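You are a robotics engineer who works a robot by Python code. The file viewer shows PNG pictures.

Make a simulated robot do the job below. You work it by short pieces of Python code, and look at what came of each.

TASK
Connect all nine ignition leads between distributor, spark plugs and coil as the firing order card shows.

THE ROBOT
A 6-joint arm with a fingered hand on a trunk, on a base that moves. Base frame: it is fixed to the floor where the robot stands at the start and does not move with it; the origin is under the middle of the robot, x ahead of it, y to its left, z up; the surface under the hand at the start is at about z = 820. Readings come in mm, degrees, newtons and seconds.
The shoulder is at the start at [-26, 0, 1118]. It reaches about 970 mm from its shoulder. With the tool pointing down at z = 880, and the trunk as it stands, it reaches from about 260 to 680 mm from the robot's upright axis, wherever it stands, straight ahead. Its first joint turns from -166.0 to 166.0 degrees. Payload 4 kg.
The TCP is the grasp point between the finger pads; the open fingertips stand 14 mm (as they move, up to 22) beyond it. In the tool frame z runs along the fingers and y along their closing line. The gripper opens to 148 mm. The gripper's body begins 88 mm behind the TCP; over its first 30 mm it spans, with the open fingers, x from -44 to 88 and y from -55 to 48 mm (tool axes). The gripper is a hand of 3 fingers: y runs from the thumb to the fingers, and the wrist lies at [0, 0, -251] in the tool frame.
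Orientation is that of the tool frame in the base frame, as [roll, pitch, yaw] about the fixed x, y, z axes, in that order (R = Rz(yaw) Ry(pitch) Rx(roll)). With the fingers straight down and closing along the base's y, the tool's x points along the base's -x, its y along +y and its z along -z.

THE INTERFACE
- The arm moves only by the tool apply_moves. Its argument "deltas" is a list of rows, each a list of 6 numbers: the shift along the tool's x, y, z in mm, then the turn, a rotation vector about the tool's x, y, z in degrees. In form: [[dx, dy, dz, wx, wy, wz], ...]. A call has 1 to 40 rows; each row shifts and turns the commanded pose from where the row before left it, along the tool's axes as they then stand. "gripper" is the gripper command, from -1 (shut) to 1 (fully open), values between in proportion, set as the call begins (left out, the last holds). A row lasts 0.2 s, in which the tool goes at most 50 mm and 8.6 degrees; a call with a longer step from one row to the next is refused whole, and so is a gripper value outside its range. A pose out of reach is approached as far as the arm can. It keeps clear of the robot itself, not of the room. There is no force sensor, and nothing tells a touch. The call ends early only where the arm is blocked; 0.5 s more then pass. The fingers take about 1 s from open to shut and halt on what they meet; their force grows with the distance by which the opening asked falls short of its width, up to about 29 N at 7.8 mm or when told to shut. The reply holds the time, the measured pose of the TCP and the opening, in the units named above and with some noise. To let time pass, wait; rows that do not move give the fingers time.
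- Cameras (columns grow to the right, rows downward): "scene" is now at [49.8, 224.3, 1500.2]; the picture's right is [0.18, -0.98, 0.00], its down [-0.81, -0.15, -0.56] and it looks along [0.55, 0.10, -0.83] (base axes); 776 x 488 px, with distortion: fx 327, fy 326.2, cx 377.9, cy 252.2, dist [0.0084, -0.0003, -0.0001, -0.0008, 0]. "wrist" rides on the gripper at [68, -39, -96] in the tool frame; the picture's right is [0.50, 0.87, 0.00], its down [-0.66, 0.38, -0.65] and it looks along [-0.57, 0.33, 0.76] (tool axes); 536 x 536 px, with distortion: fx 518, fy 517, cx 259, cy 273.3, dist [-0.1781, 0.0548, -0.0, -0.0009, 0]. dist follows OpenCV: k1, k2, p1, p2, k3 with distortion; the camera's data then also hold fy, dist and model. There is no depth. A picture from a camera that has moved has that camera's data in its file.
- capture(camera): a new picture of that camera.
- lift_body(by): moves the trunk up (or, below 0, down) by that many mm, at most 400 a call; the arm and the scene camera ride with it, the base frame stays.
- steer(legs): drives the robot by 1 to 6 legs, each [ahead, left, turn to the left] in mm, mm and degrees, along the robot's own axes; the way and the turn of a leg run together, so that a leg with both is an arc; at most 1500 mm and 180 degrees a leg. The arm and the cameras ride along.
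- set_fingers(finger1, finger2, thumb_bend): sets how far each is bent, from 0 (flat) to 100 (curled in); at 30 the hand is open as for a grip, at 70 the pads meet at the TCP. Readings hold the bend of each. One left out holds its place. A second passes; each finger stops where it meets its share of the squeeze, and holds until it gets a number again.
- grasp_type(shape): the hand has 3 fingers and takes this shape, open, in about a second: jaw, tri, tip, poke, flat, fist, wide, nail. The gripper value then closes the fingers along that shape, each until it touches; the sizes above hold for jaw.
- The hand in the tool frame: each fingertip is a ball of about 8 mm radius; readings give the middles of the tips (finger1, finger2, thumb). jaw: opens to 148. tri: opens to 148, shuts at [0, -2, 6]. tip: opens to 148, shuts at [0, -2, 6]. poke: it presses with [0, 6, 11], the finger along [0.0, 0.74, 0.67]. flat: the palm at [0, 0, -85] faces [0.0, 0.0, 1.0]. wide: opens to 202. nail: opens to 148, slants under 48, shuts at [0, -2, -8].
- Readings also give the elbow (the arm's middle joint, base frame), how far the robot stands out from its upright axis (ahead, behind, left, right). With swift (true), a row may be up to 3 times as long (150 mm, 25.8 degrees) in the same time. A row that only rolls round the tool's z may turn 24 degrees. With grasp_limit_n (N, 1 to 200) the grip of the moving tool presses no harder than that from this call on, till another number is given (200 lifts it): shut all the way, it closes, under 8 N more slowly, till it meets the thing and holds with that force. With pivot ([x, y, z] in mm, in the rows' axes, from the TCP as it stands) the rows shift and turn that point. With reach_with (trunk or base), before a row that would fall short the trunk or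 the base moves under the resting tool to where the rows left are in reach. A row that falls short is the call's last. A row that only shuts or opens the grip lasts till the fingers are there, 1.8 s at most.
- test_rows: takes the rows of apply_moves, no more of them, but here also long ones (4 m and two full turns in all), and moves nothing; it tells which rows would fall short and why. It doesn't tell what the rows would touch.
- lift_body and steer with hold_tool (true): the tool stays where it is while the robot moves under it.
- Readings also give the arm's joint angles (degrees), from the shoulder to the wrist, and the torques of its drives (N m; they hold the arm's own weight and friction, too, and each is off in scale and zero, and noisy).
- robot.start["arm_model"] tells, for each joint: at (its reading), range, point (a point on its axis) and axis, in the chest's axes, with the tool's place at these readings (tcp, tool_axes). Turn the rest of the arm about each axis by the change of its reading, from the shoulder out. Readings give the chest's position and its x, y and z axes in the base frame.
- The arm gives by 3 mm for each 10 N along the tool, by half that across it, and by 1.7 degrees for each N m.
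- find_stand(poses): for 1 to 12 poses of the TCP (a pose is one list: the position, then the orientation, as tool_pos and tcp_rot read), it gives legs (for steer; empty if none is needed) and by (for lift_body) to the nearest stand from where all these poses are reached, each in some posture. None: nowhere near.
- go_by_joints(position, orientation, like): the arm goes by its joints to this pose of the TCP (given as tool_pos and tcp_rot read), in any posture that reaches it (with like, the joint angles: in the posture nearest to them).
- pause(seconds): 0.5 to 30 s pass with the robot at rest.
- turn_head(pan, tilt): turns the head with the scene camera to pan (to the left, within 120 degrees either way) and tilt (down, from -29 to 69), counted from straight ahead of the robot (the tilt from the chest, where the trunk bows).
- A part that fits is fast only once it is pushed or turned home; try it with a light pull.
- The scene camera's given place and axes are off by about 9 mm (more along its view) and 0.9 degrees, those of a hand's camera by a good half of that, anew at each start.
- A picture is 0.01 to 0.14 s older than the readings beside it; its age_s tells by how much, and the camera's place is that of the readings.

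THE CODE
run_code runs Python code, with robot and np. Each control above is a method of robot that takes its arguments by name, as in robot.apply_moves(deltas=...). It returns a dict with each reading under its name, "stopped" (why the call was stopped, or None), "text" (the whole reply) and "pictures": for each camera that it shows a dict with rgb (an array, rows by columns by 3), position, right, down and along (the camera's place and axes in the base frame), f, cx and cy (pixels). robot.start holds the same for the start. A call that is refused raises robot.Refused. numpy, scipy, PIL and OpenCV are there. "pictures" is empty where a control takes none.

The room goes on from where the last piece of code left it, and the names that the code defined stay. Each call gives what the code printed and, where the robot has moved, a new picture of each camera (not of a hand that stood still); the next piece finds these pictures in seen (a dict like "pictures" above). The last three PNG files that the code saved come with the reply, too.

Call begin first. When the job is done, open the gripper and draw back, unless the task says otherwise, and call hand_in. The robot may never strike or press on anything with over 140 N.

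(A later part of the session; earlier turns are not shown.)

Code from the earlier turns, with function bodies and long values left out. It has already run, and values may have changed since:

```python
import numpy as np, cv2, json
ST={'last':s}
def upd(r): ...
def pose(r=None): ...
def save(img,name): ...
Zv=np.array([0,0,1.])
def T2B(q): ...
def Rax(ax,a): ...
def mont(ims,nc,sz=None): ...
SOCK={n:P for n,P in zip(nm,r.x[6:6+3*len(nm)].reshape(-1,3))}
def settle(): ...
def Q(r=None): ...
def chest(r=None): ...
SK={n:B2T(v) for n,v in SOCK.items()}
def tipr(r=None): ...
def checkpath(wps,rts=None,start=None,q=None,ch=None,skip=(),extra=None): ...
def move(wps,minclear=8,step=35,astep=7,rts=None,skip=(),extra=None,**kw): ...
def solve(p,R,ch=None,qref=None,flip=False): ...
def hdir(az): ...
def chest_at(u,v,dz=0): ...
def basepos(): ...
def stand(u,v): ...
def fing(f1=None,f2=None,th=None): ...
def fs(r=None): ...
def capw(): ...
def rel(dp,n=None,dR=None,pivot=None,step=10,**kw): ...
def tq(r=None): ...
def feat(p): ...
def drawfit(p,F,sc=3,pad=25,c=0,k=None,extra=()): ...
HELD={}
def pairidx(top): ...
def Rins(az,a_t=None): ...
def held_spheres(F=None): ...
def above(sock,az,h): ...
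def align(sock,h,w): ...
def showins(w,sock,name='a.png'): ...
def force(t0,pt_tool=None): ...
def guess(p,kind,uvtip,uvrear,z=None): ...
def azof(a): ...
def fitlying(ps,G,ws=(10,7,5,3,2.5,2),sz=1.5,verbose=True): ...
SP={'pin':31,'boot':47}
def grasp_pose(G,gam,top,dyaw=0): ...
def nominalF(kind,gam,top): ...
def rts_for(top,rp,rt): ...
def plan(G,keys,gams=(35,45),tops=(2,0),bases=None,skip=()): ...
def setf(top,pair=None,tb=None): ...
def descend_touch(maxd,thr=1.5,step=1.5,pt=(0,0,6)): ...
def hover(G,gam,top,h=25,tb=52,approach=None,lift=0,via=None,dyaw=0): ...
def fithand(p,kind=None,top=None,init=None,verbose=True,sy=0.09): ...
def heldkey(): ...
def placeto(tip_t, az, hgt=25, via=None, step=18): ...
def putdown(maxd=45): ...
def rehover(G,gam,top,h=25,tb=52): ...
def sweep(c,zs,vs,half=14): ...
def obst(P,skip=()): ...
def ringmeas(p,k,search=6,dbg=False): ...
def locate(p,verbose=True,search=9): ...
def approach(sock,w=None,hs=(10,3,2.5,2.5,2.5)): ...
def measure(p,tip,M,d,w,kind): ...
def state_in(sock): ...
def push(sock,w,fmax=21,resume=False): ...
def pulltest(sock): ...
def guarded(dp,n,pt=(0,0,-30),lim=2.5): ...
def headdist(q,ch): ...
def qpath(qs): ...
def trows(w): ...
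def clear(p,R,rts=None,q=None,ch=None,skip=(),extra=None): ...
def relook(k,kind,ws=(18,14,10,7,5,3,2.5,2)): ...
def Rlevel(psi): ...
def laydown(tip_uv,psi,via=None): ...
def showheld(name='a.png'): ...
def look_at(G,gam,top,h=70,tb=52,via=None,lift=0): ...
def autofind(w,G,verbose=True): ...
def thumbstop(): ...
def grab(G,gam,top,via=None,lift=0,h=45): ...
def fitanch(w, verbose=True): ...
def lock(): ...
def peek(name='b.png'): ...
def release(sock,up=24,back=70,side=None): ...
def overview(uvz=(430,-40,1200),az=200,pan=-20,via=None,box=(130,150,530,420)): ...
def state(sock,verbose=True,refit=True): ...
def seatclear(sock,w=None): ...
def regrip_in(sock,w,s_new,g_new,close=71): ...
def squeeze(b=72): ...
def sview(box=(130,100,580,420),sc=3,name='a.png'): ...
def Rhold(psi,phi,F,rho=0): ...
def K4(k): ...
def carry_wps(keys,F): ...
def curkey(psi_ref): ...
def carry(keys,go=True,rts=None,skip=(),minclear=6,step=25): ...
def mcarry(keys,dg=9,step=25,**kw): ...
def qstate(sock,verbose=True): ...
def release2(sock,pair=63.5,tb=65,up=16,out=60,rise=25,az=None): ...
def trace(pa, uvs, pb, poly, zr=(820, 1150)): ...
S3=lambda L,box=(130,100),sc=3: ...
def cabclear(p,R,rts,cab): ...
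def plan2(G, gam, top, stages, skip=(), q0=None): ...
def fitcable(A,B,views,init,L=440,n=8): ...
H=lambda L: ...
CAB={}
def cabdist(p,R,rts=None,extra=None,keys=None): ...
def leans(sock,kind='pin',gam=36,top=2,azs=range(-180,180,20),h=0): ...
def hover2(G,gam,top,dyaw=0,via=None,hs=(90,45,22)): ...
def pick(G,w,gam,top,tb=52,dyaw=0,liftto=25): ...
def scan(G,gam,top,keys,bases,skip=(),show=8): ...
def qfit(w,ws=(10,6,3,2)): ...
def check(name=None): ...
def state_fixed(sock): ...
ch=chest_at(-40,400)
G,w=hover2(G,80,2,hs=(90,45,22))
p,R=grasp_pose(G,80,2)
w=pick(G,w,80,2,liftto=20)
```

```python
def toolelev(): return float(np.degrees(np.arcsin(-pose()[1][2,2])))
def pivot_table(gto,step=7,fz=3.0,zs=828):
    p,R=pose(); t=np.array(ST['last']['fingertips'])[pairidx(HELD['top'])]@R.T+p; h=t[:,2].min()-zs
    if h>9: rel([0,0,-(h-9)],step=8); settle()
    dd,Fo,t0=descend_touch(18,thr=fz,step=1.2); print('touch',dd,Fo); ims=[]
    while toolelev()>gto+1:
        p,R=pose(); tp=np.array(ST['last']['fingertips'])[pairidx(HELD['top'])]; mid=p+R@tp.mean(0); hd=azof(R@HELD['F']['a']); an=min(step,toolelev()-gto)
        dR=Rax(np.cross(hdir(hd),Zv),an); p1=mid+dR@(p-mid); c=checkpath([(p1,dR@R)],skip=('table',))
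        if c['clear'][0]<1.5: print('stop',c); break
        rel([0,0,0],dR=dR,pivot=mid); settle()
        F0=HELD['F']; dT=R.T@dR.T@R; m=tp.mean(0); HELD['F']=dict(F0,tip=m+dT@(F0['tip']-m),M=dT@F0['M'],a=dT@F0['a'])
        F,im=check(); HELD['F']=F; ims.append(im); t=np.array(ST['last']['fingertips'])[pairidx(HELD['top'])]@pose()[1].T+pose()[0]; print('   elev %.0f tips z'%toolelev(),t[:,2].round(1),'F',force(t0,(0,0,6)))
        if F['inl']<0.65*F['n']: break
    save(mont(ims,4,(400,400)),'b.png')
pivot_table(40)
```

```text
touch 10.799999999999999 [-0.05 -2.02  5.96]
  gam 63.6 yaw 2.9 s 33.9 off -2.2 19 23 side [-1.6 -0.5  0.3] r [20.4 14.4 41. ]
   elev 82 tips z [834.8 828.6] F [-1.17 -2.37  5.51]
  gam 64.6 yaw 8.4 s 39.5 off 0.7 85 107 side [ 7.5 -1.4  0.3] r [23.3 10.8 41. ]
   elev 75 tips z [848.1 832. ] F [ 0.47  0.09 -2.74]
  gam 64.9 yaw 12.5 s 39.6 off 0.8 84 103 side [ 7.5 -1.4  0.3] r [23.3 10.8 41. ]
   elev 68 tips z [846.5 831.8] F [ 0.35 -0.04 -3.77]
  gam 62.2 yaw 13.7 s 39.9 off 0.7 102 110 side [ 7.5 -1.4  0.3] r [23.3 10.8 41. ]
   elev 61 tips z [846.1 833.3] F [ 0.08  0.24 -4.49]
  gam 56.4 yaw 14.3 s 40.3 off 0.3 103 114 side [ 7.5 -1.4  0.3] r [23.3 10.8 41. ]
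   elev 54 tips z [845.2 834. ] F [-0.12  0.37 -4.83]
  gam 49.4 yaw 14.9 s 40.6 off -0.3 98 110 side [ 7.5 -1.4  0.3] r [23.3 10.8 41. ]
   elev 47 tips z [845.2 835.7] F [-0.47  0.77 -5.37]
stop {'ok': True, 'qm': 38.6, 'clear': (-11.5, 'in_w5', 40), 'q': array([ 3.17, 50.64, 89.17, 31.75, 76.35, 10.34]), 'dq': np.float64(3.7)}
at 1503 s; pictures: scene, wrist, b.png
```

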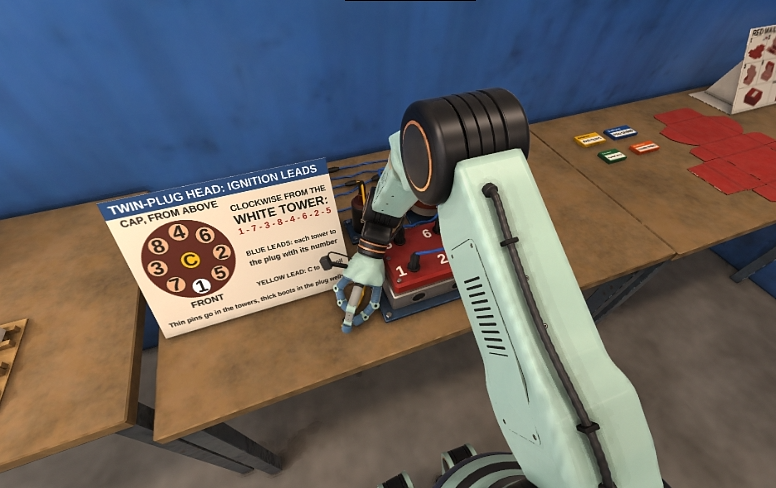

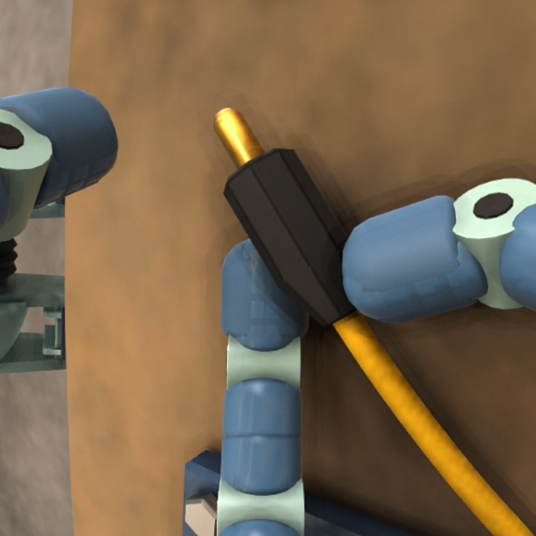

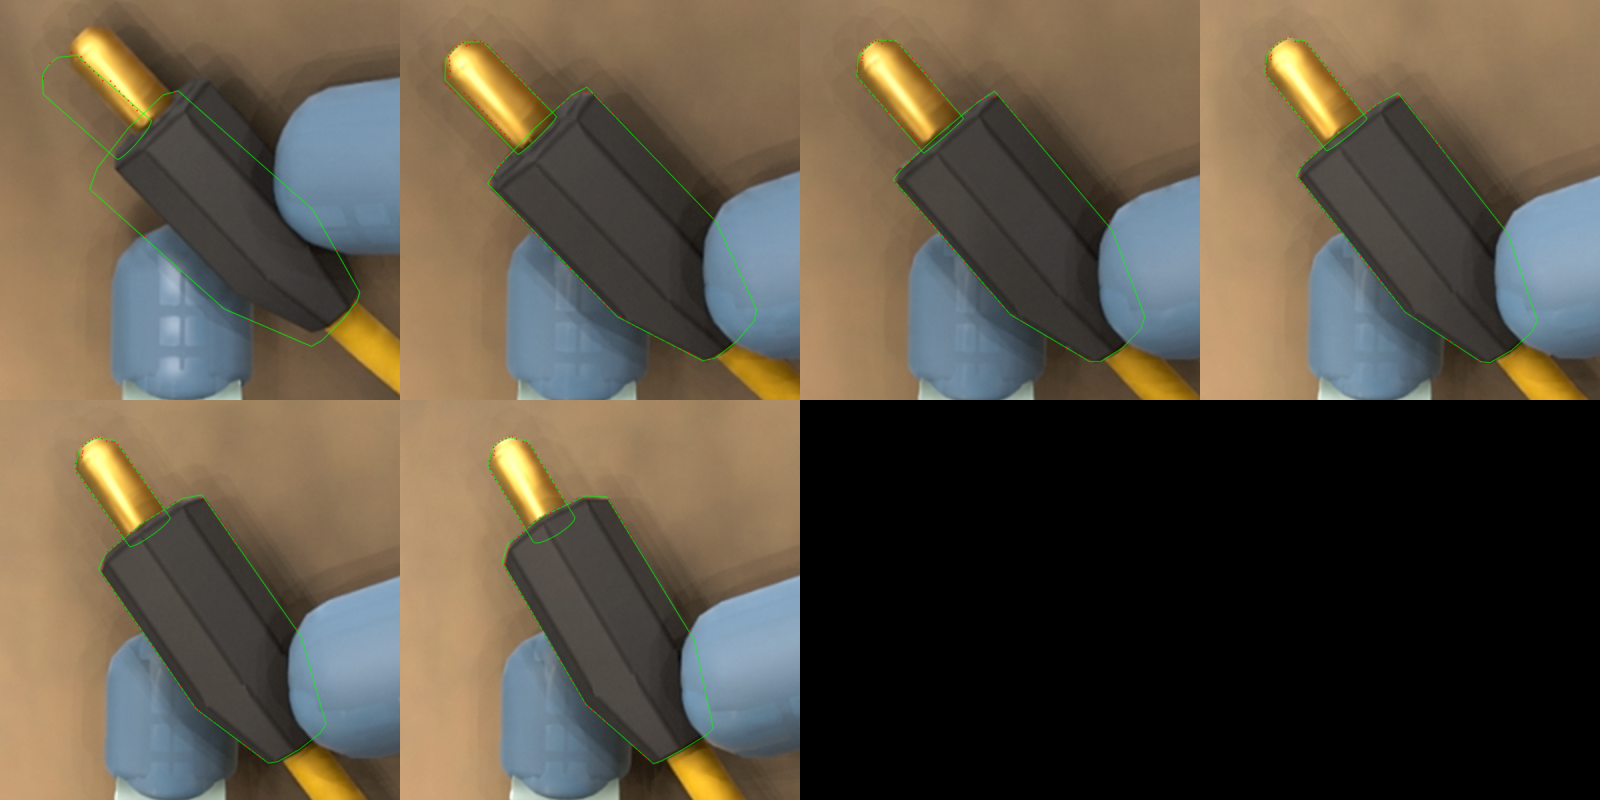

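```python
rel([0,0,-3]); k=heldkey(); fing(60,60,None); rel([0,0,6],n=2); rel([0,0,22],step=8); settle(); HELD.pop('F'); setf(2,58,52); settle()
w=capw(); G=dict(kind='pin',tip=T2B([k[0][0],k[0][1],826.4]),a=hdir(k[1]),z=826.4); G=autofind(w,G); save(drawfit(w,G,k=0),'a.png'); ch=chest()
for dy in (0,8,-8): print(dy,[(gam,clear(*grasp_pose(G,gam,2,dy),rts_for(2,24,41),solve(*grasp_pose(G,gam,2,dy),ch)[0],ch,skip=('table',))) for gam in (40,45,50,55,60,65)])
```

```text
pin tip [328.54 498.48 823.57] az 157.0 pitch -8.6 roll 2 n 75 65 rms 0.47
0 [(40, (-19.8, 'card', 43)), (45, (-25.1, 'card', 40)), (50, (-26.6, 'card', 40)), (55, (-6.0, 'card', 40)), (60, (14.8, 'card', 40)), (65, (21.3, 'plate', 11))]
8 [(40, (-44.2, 'card', 40)), (45, (-48.3, 'card', 40)), (50, (-33.2, 'card', 40)), (55, (-11.9, 'card', 40)), (60, (9.7, 'card', 40)), (65, (22.6, 'plate', 11))]
-8 [(40, (-1.0, 'card', 37)), (45, (-4.8, 'card', 43)), (50, (-12.1, 'card', 40)), (55, (2.2, 'card', 40)), (60, (18.2, 'plate', 11)), (65, (20.6, 'plate', 11))]
at 1509 s; pictures: scene, wrist, a.png
```

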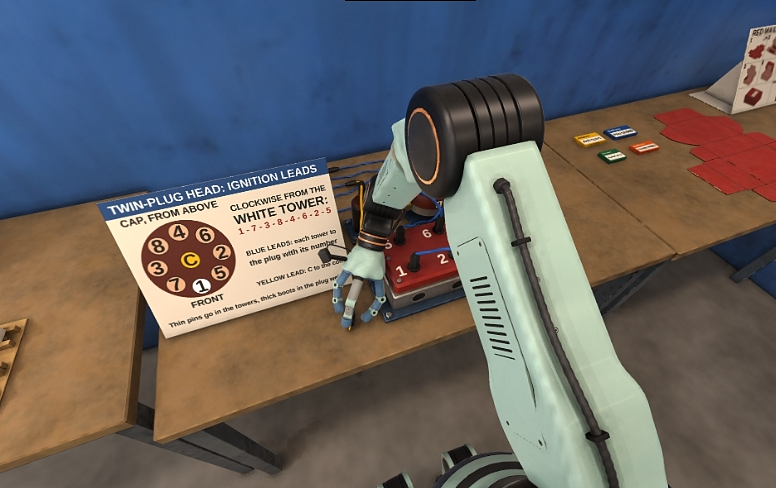

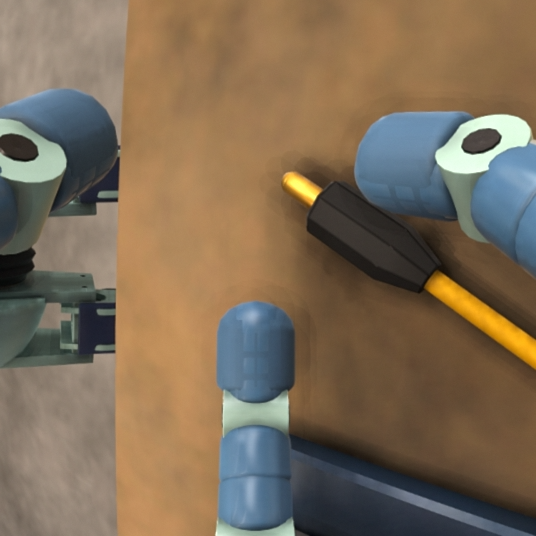

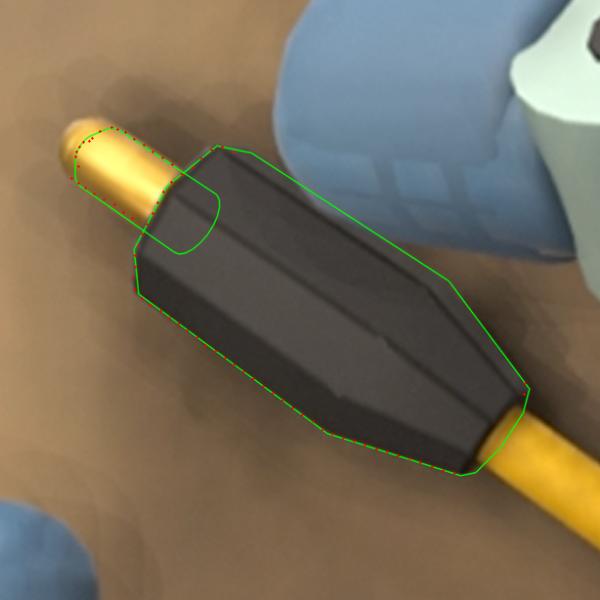

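```python
for dy in (-9,-11,-13,-15,-18): print(dy,[(gam,min(clear(grasp_pose(G,gam,2,dy)[0]+Zv*h,grasp_pose(G,gam,2,dy)[1],rts_for(2,24,41),solve(*grasp_pose(G,gam,2,dy),ch)[0],ch,skip=('table',)) for h in (0,20))) for gam in (36,39,42,45,48)])
```

```text
-9 [(36, (-2.8, 'card', 36)), (39, (-2.2, 'card', 37)), (42, (2.3, 'card', 38)), (45, (-2.3, 'card', 43)), (48, (-6.0, 'card', 40))]
-11 [(36, (-2.2, 'engine', 37)), (39, (1.5, 'card', 37)), (42, (5.2, 'plate', 12)), (45, (2.6, 'card', 43)), (48, (-1.2, 'card', 40))]
-13 [(36, (-5.5, 'engine', 37)), (39, (1.4, 'engine', 37)), (42, (4.9, 'engine', 36)), (45, (6.2, 'card', 38)), (48, (3.6, 'card', 40))]
-15 [(36, (-8.4, 'engine', 37)), (39, (-1.2, 'engine', 37)), (42, (2.3, 'engine', 36)), (45, (6.2, 'engine', 36)), (48, (8.2, 'card', 40))]
-18 [(36, (-12.3, 'engine', 37)), (39, (-5.1, 'in_w5', 40)), (42, (-1.5, 'engine', 36)), (45, (2.7, 'engine', 36)), (48, (7.3, 'engine', 36))]
at 1509 s; pictures: none, as the robot has not moved
```

```python
p,R=grasp_pose(G,44,2,-12); move([(p+Zv*22,R)],step=10,astep=4,minclear=2); settle(); w=capw(); G=autofind(w,G); i1=drawfit(w,G,k=0)
SP['pin']=33; w=pick(G,w,44,2,dyaw=-12,liftto=20); SP['pin']=32.5; save(mont([i1,showheld(None)],2),'a.png'); print(curkey(150))
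```

```text
pin tip [328.   499.76 827.37] az 155.3 pitch -1.3 roll 1 n 93 86 rms 0.45
(5.8, 'plate', 12)
pre [20.51 20.35] touch after 5.0 [0.58 0.07 5.62] [19.04 20.35]
in hand: tip [ -4.11 -18.86  33.78] gam 44.7 yaw -8.1 s 34.8 off [0.71 1.87] n 86 73 rms 0.60
bend [65.0, 67.0, 52.0] r [14.01 13.47 41.  ] z [8.7 7.1 5.8] side [-3.13  3.27  0.3 ] gap 32.9
(array([325.67, 507.35, 850.33]), 151.11845740540244, -0.6419491369108069, 8.199189336270052)
at 1525 s; pictures: scene, wrist, a.png
```

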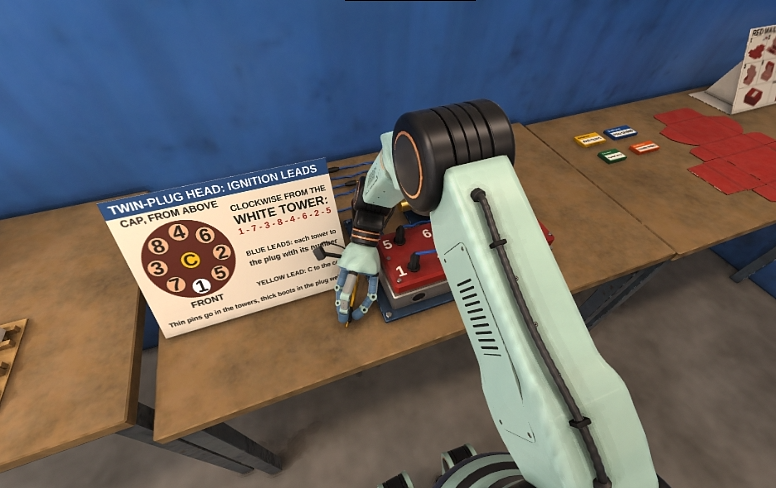

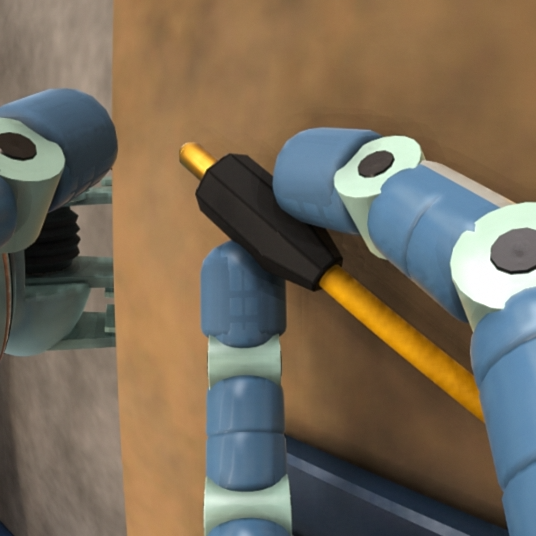

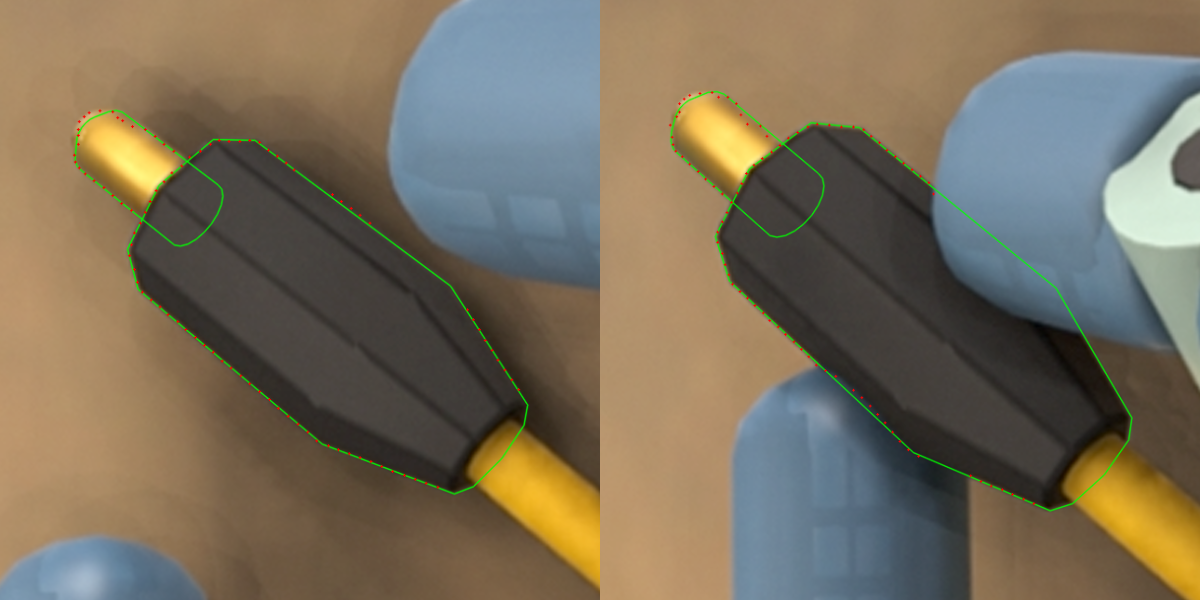

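```python
def keyrear(c,az,r,z,phi,psi=None,rho=0,Lt=50.5):
    psi=az if psi is None else psi; rear=np.array([c[0]+r*np.cos(np.radians(az)),c[1]+r*np.sin(np.radians(az)),z]); a=np.array([np.cos(np.radians(psi))*np.cos(np.radians(phi)),np.sin(np.radians(psi))*np.cos(np.radians(phi)),-np.sin(np.radians(phi))])
    return ((rear+a*Lt).round(0),psi,phi,rho)
cc=SK['coil']
kY=[keyrear(cc,158,292,925,25,rho=5),keyrear(cc,168,275,1010,50),keyrear(cc,190,235,1070,58),keyrear(cc,220,185,1110,60),keyrear(cc,250,150,1105,72,psi=258),keyrear(cc,268,170,1085,83,psi=275),(SK['tC']+[0,0,40],279,90,0),(SK['tC']+[0,0,5],279,90,0)]
def dry(keys,ch=None,start=None,skip=(),tb=17):
    F=HELD['F']; k0=start or curkey(keys[0][1]); ch=ch or chest(); rts=tipr().copy(); rts[HELD['top']]=tb
    R=Rhold(k0[1],k0[2],F,k0[3]); p=T2B(k0[0])-R@F['tip']; q=Q() if start is None else solve(p,R,ch)[0]
    for k in keys:
        W=carry_wps([k0,k],F); c=checkpath(W,rts=rts,start=(p,R),q=q,ch=ch,extra=held_spheres(),skip=skip); cd={j:min(cabdist(a,b,rts,held_spheres())[j] for a,b in W) for j in CAB}
        print(np.round(k[0]),k[1:],c['ok'],c['qm'],c['clear'],c['dq'],c['q'].round(0),{j:v for j,v in cd.items() if v[0]<15}); q=c['q']; p,R=W[-1]; k0=k
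dry(kY[:2]); dry(kY[2:],chest_at(50,230),kY[1],skip=('tC',))
F=HELD['F']
for d in (0,7,14.8):
  for az in (-90,-80,-70):
    R=Rins(az,F['a']); p=SOCK['tC']-Zv*d-R@F['tip']; rts=rts_for(2,14,17); print(d,az,clear(p,R,rts,skip=('tC',)),clear(p,R,rts,skip=('tC','t2')),cabdist(p,R,rts))
```

```text
[294. 496. 904.] (158, 25, 5) True 36.0 (2.4, 'card', 40) 4.4 [ -7.  24. 111.  14.  54.  27.] {}
[306. 434. 971.] (168, 50, 0) True 21.7 (55.8, 'engine', 12) 3.0 [ -8.   3. 125.  -5.  39.  36.] {}
[ 349.  324. 1027.] (190, 58, 0) True 13.0 (28.0, 'head', -1) 5.2 [-18. -13. 134.  -7.  39.  25.] {}
[ 446.  235. 1066.] (220, 60, 0) True 13.8 (54.6, 'head', -1) 5.6 [  5.  -4. 116.  15.  50. -43.] {}
[ 552.  214. 1057.] (258, 72, 0) True 32.9 (61.1, 'head', -1) 8.1 [ 15.  18.  90.  32.  69. -95.] {}
[ 602.  194. 1035.] (275, 83, 0) True 26.8 (55.2, 'in_t1', 43) 6.5 [  19.   37.   66.   37.   88. -110.] {}
[607. 180. 994.] (279, 90, 0) True 20.6 (25.6, 'in_t5', 17) 2.6 [  22.   47.   58.   41.   94. -116.] {5: (14, 18)}
[607. 180. 959.] (279, 90, 0) True 21.4 (13.0, 'in_t5', 17) 0.8 [  22.   49.   60.   41.   91. -119.] {6: (10, 9)}
0 -90 (8.4, 'in_t5', 17) (8.4, 'in_t5', 17) {6: (7, 9), 5: (12, 22), 1: (10, 4)}
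0 -80 (12.6, 'in_t6', 9) (12.6, 'in_t6', 9) {6: (7, 9), 5: (15, 2), 1: (14, 3)}
0 -70 (6.7, 'in_t6', 18) (6.7, 'in_t6', 18) {6: (8, 9), 5: (12, 3), 1: (17, 2)}
7 -90 (4.8, 'in_t6', 10) (4.8, 'in_t6', 10) {6: (2, 10), 5: (12, 22), 1: (7, 4)}
7 -80 (7.0, 't2', 17) (8.5, 'in_t6', 10) {6: (2, 10), 5: (11, 3), 1: (13, 3)}
7 -70 (6.7, 'in_t6', 18) (6.7, 'in_t6', 18) {6: (3, 10), 5: (8, 3), 1: (16, 2)}
14.8 -90 (0.1, 't2', 18) (1.5, 'in_t6', 10) {6: (-3, 10), 5: (11, 34), 1: (5, 4)}
14.8 -80 (-0.2, 't2', 17) (6.0, 'in_t6', 10) {6: (-4, 10), 5: (7, 3), 1: (11, 3)}
14.8 -70 (0.1, 't2', 18) (6.7, 'in_t5', 2) {6: (-3, 10), 5: (4, 3), 1: (16, 2)}
at 1525 s; pictures: none, as the robot has not moved
```

```python
lock(); ok=mcarry([([316,502,880],150,8,6),kY[0],kY[1]],dg=10,minclear=3); sview((200,100,520,380),4)
```

```text
thumb 66.9
anchored: tip moved [-0.2   0.45  0.29] gam 43.9 36 33 rms 0.48
  gam 44.2 yaw -8.7 s 35.2 off 2.1 43 46 side [-3.1  3.3  0. ] r [14.  13.5 14.9]
  gam 46.9 yaw -7.4 s 34.6 off 2.0 46 53 side [-3.9  3.3  0. ] r [14.4 13.5 14.9]
  gam 42.9 yaw -7.5 s 34.2 off 1.3 30 41 side [-3.9  3.3  0. ] r [14.4 13.5 14.9]
at 1542 s; pictures: scene, wrist, b.png, a.png
```

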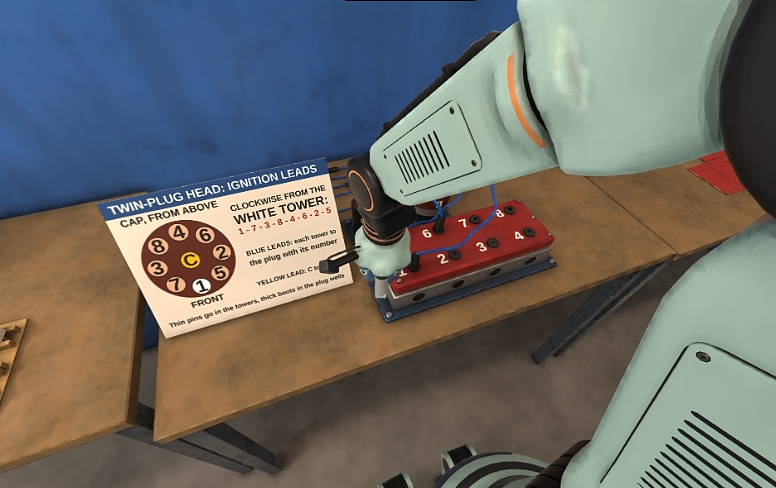

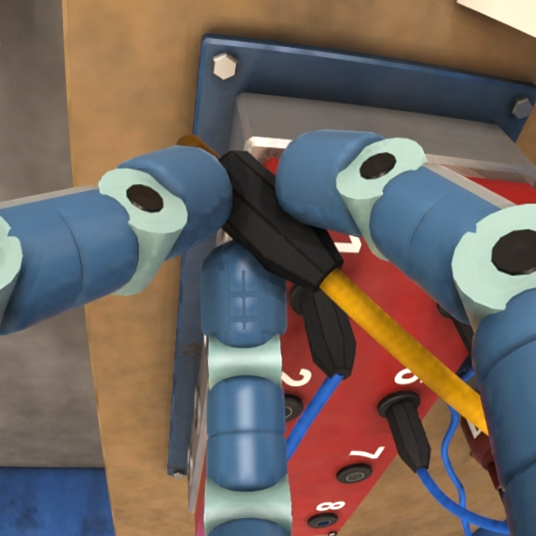

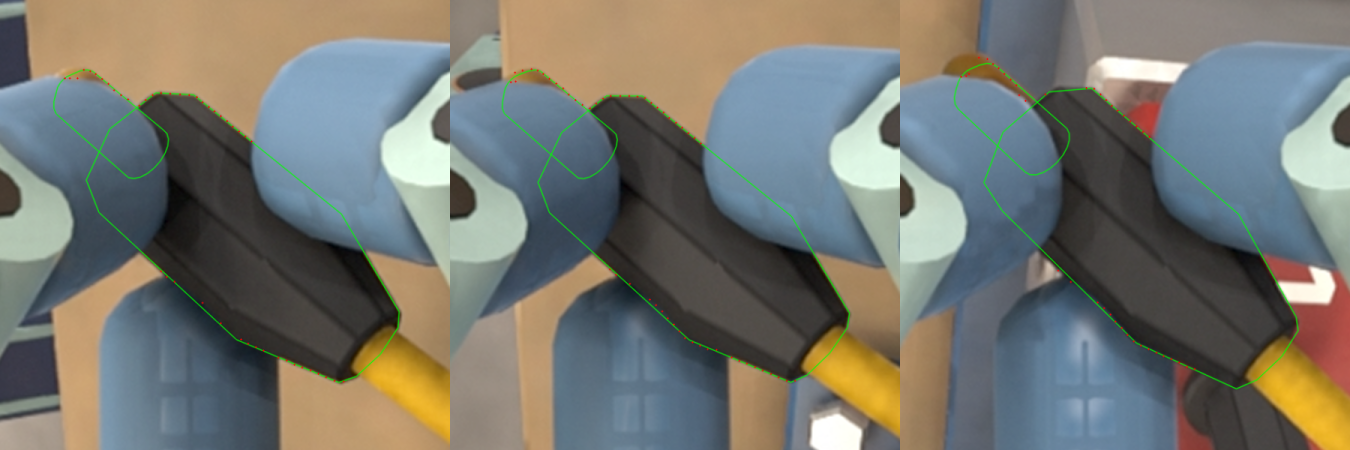

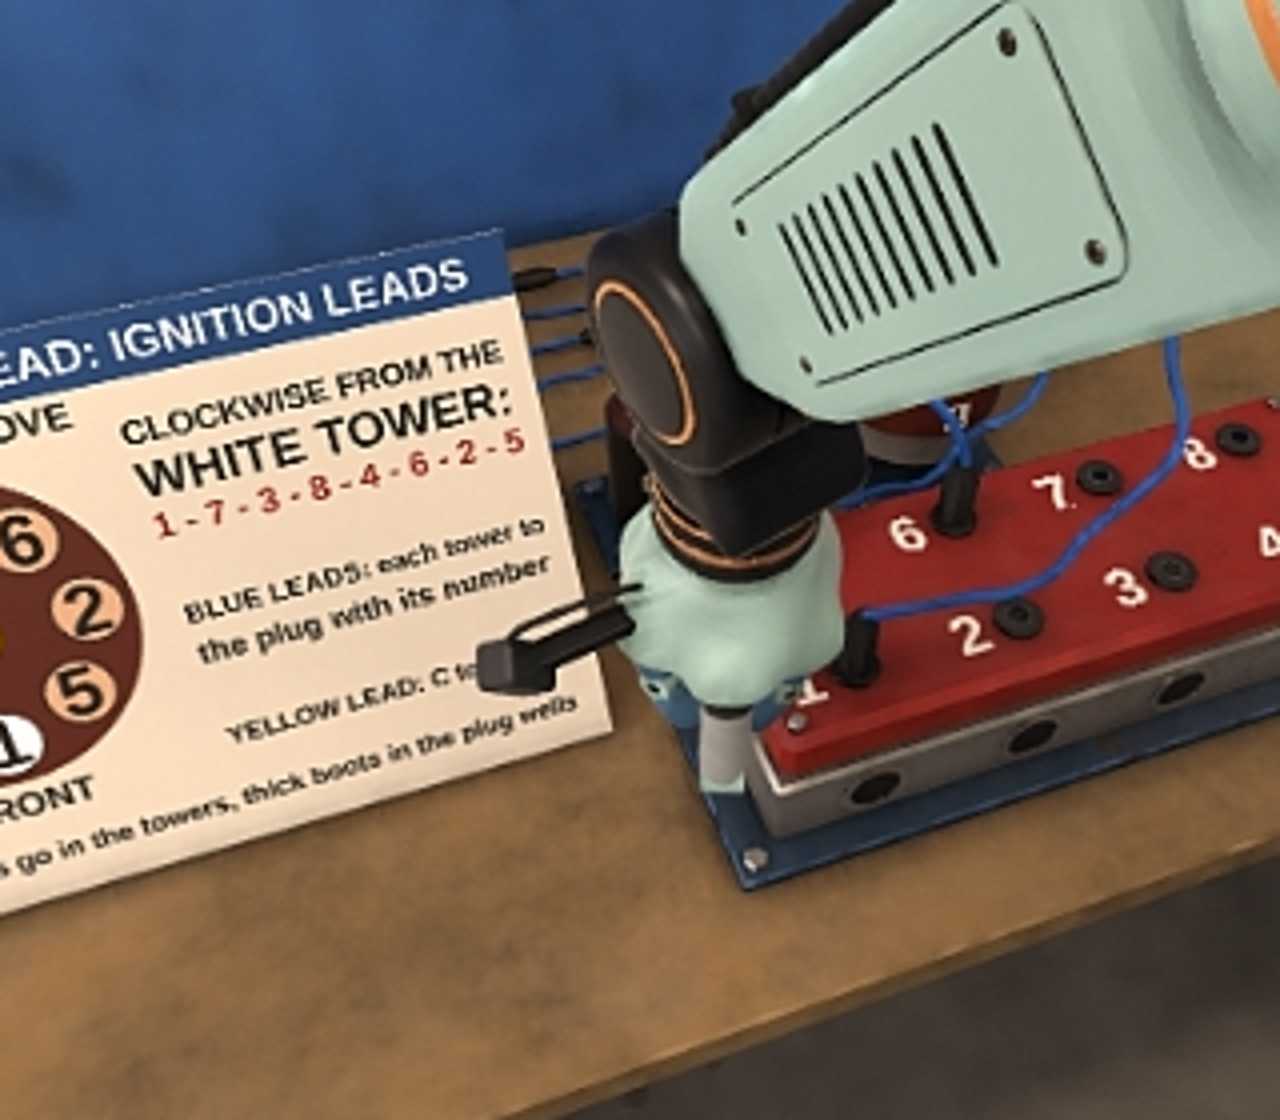

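```python
k=keyrear(cc,190,215,1090,56,psi=200); F=HELD['F']; W=carry_wps([curkey(170),k],F); move(W,step=35,astep=8,extra=held_spheres(),minclear=6)
w=capw(); HELD['g']=50; HELD['s']=37; HELD['F']=fithand(w,init=None); showheld('b.png'); fs(); sview((200,100,520,380),4)
```

```text
in hand: tip [ -1.6  -21.02  31.64] gam 50.2 yaw -4.2 s 34.2 off [0.44 2.09] n 58 49 rms 0.62
bend [65.0, 67.0, 66.0] r [14.37 13.47 14.9 ] z [9.2 7.1 5.5] side [-3.91  3.27  0.  ] gap 10.2
at 1543 s; pictures: scene, wrist, b.png, a.png
```

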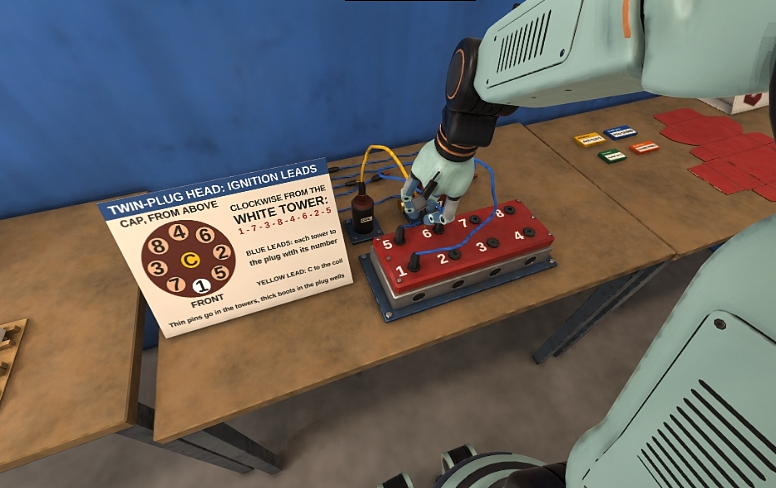

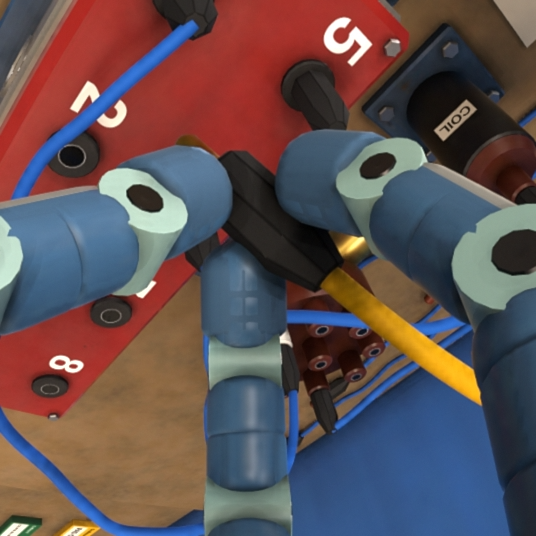

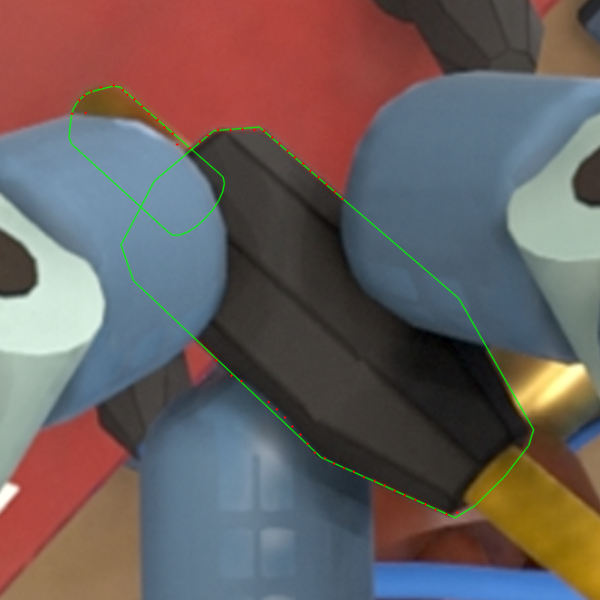

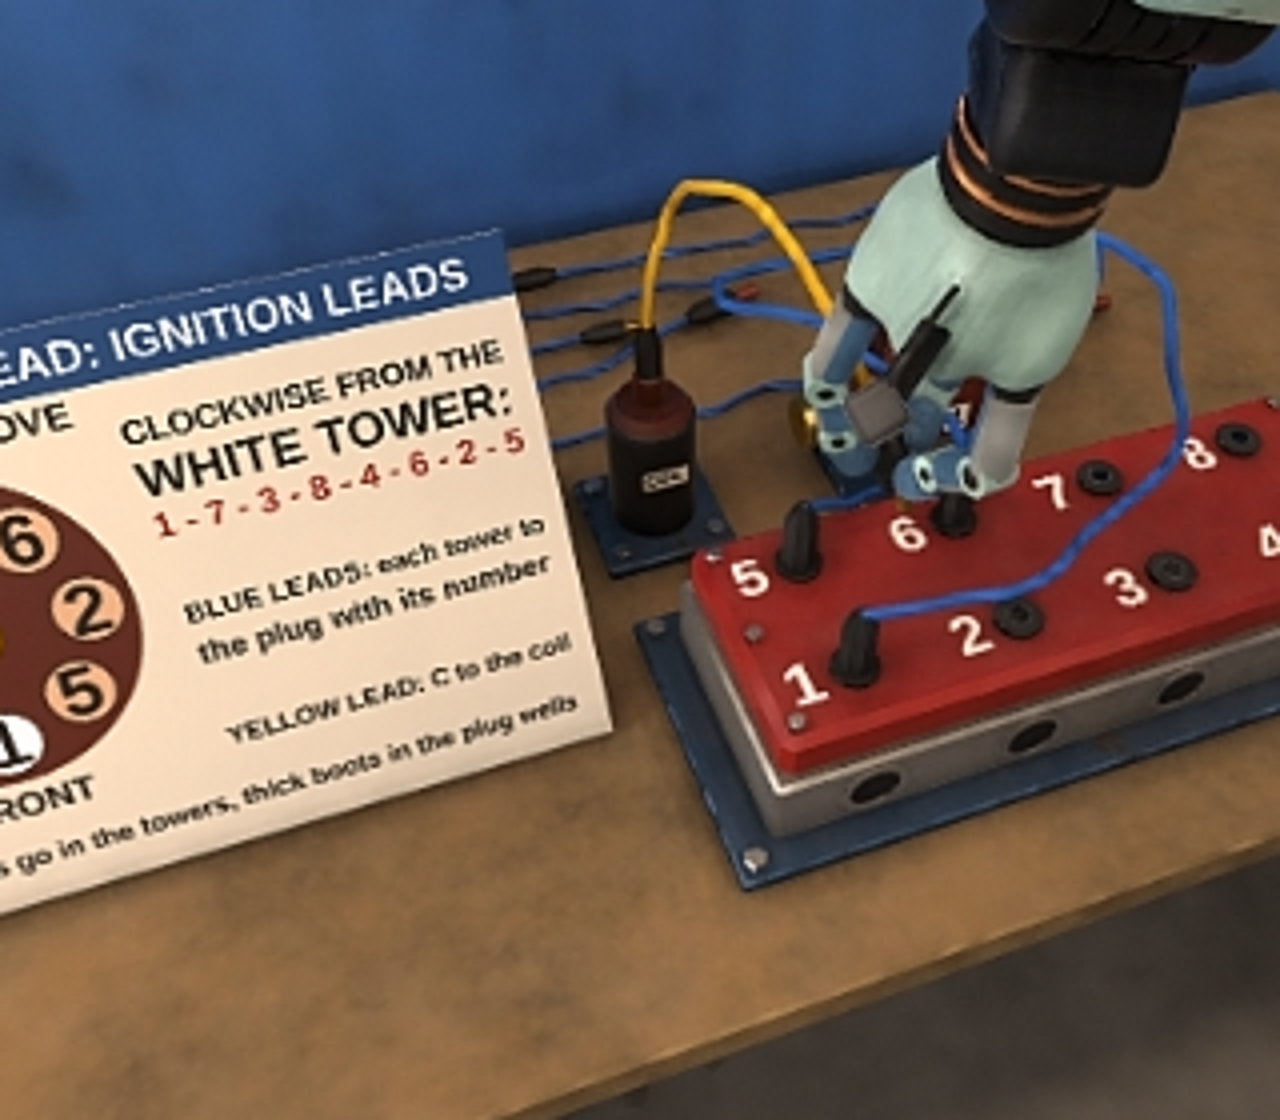

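```python
rel([0,0,15]); stand(30,290); r=upd(robot.steer(legs=[[40.,-90.,0.]],hold_tool=True)); print(r['stopped'],basepos()); F,im=check(); HELD['F']=F; print(curkey(200))
ok=mcarry([keyrear(cc,232,165,1112,62,psi=235),keyrear(cc,252,150,1105,74,psi=260),keyrear(cc,268,170,1085,84,psi=275)],dg=10); sview((200,60,520,340),4)
```

```text
base (array([ 24.31, 288.44]), 0.1999999999999993) None
None (array([ 64.21, 201.22]), 0.1999999999999993)
  gam 50.8 yaw -3.3 s 34.4 off 2.8 46 53 side [-3.9  3.3  0. ] r [14.4 13.5 14.9]
(array([ 434.5 ,  229.46, 1064.94]), 192.19225362106147, 52.177158952334125, 2.01673677345417)
  gam 45.4 yaw -5.9 s 34.5 off 1.7 44 53 side [-3.9  3.3  0. ] r [14.4 13.5 14.9]
  gam 50.5 yaw -3.0 s 34.3 off 2.2 54 60 side [-3.9  3.3  0. ] r [14.4 13.5 14.9]
  gam 51.1 yaw -2.9 s 34.4 off 2.4 51 59 side [-3.9  3.3  0. ] r [14.4 13.5 14.9]
at 1554 s; pictures: scene, wrist, b.png, a.png
```

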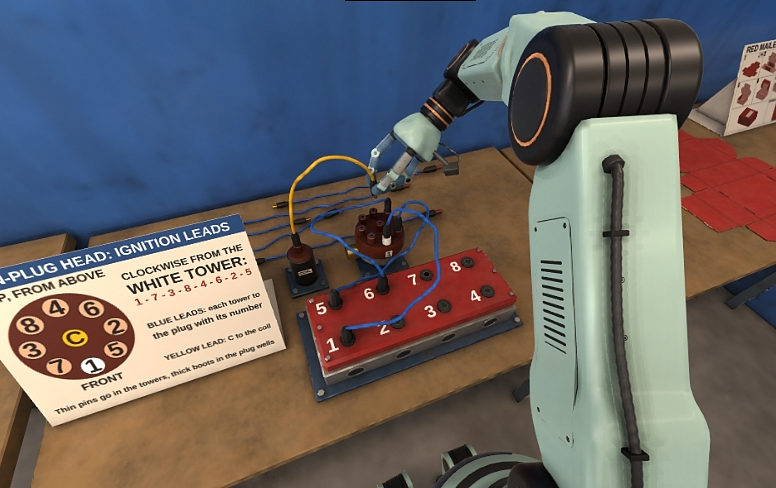

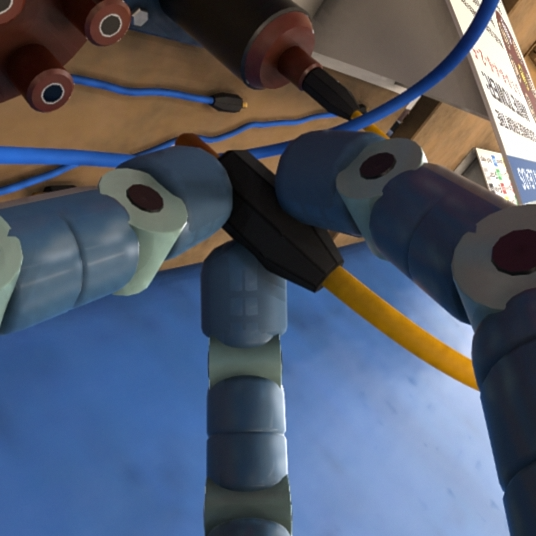

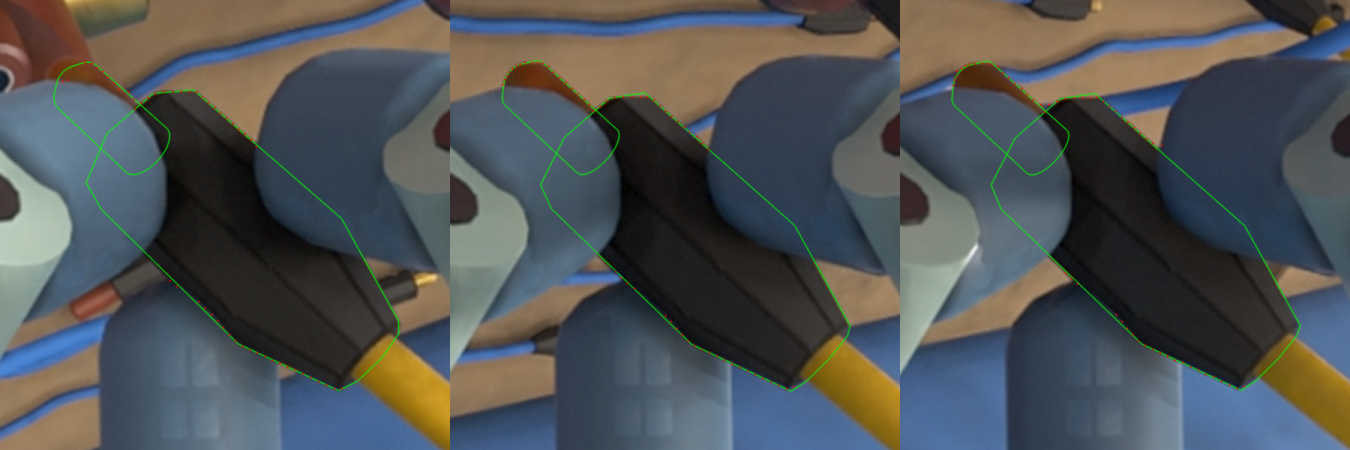

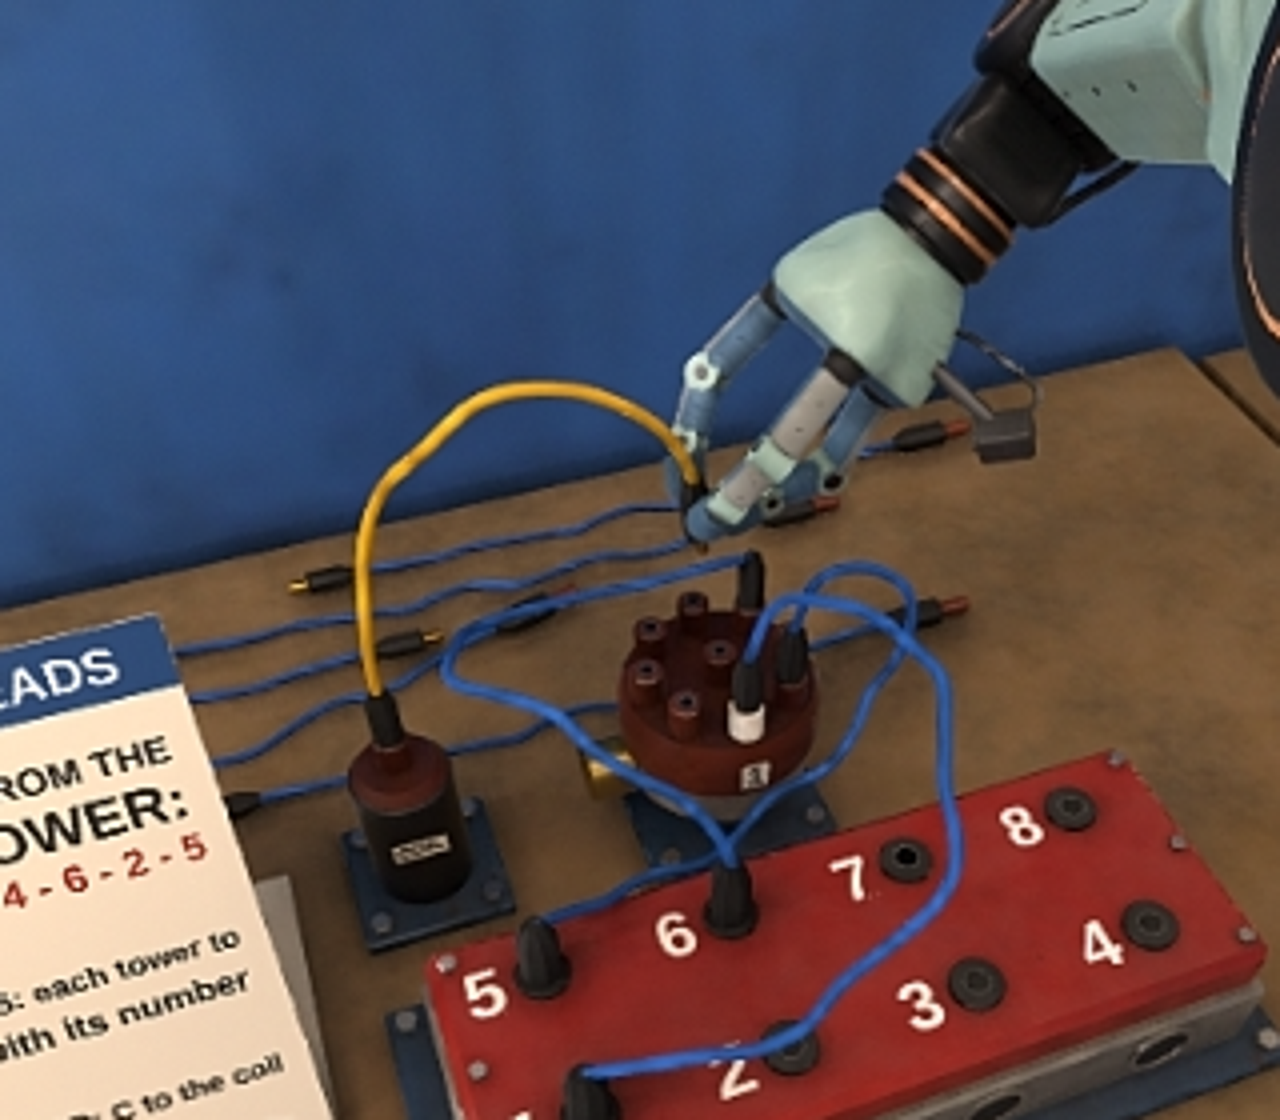

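```python
dry([(SK['tC']+[0,0,22],280,90,0),(SK['tC']+[0,0,-9],280,90,0)],skip=('tC',))
ok=mcarry([(SK['tC']+[0,0,22],280,90,0)],dg=10,step=15); settle(); w=qstate('tC'); showins(w,'tC')
```

```text
[607. 180. 976.] (280, 90, 0) True 21.8 (9.9, 'in_t6', 18) 2.1 [  21.   47.   65.   45.   93. -128.] {}
[607. 180. 945.] (280, 90, 0) True 22.3 (1.5, 't2', 18) 0.6 [  21.   49.   66.   45.   91. -131.] {6: (2, 10), 5: (1, 3), 1: (14, 2)}
  gam 53.3 yaw -2.7 s 34.7 off 1.1 12 13 side [-3.9  3.3  0. ] r [14.4 13.5 14.9]
g 72.6 yaw -2.5 s 31.7 off -0.1 7 13 e [  1.59 -16.08  24.43] tilt [  2.34 -20.88] rings 0 cpu 1.3 0.2
at 1556 s; pictures: scene, wrist, b.png, a.png
```

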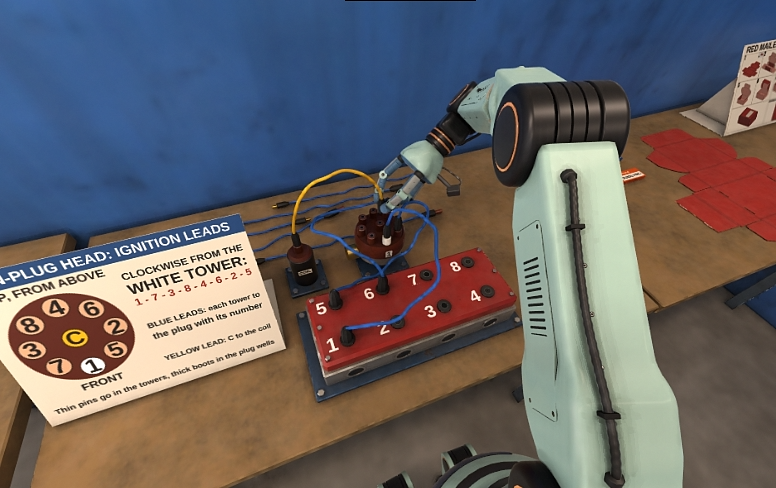

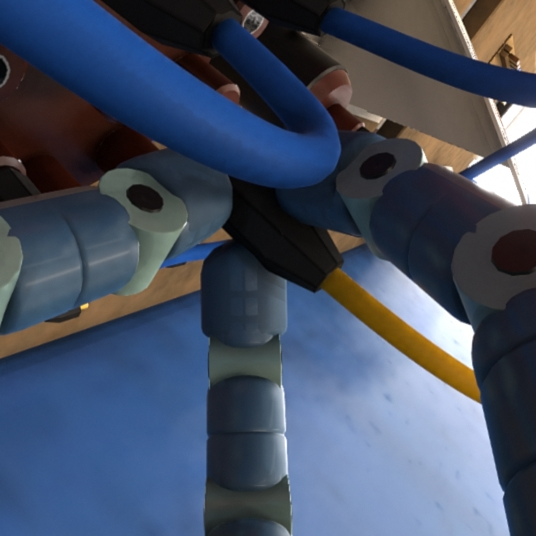

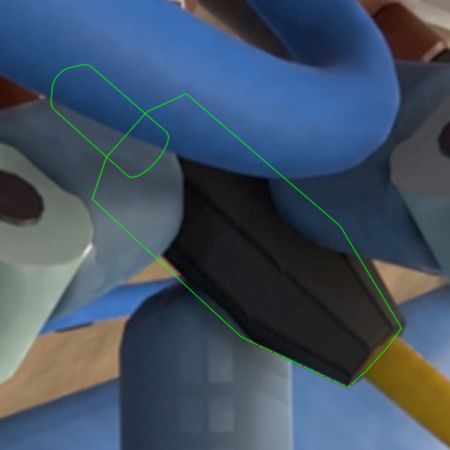

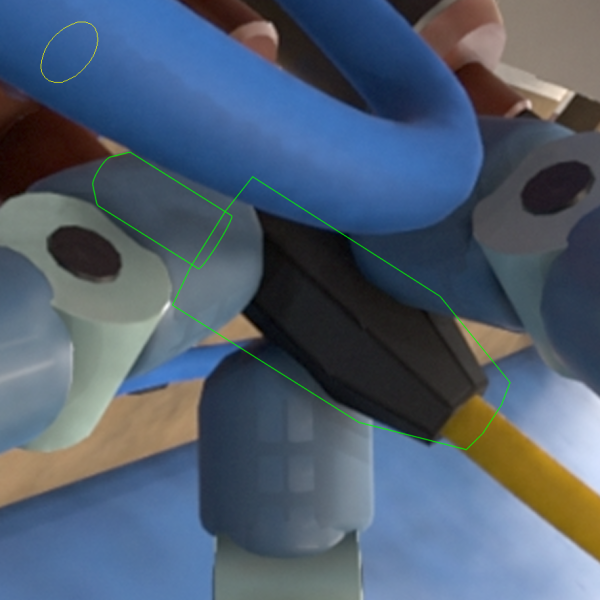

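```python
rel([0,0,28],step=10); settle(); w=capw(); HELD['g']=52; HELD['s']=34.5; HELD['F']=fithand(w); i1=showheld(None); w=state_fixed('tC'); save(mont([i1,showins(w,'tC',None)],2),'a.png')
```

```text
in hand: tip [ -0.84 -21.57  31.28] gam 51.6 yaw -2.7 s 34.3 off [0.38 2.31] n 56 49 rms 0.57
locate ['t3', 't4', 't8', 'tC'] shift [0.95 0.96 0.45] res 0.69
e [-0.5  -2.65 48.22] tilt [-0.36 -0.54] rings 4
at 1558 s; pictures: scene, wrist, a.png
```

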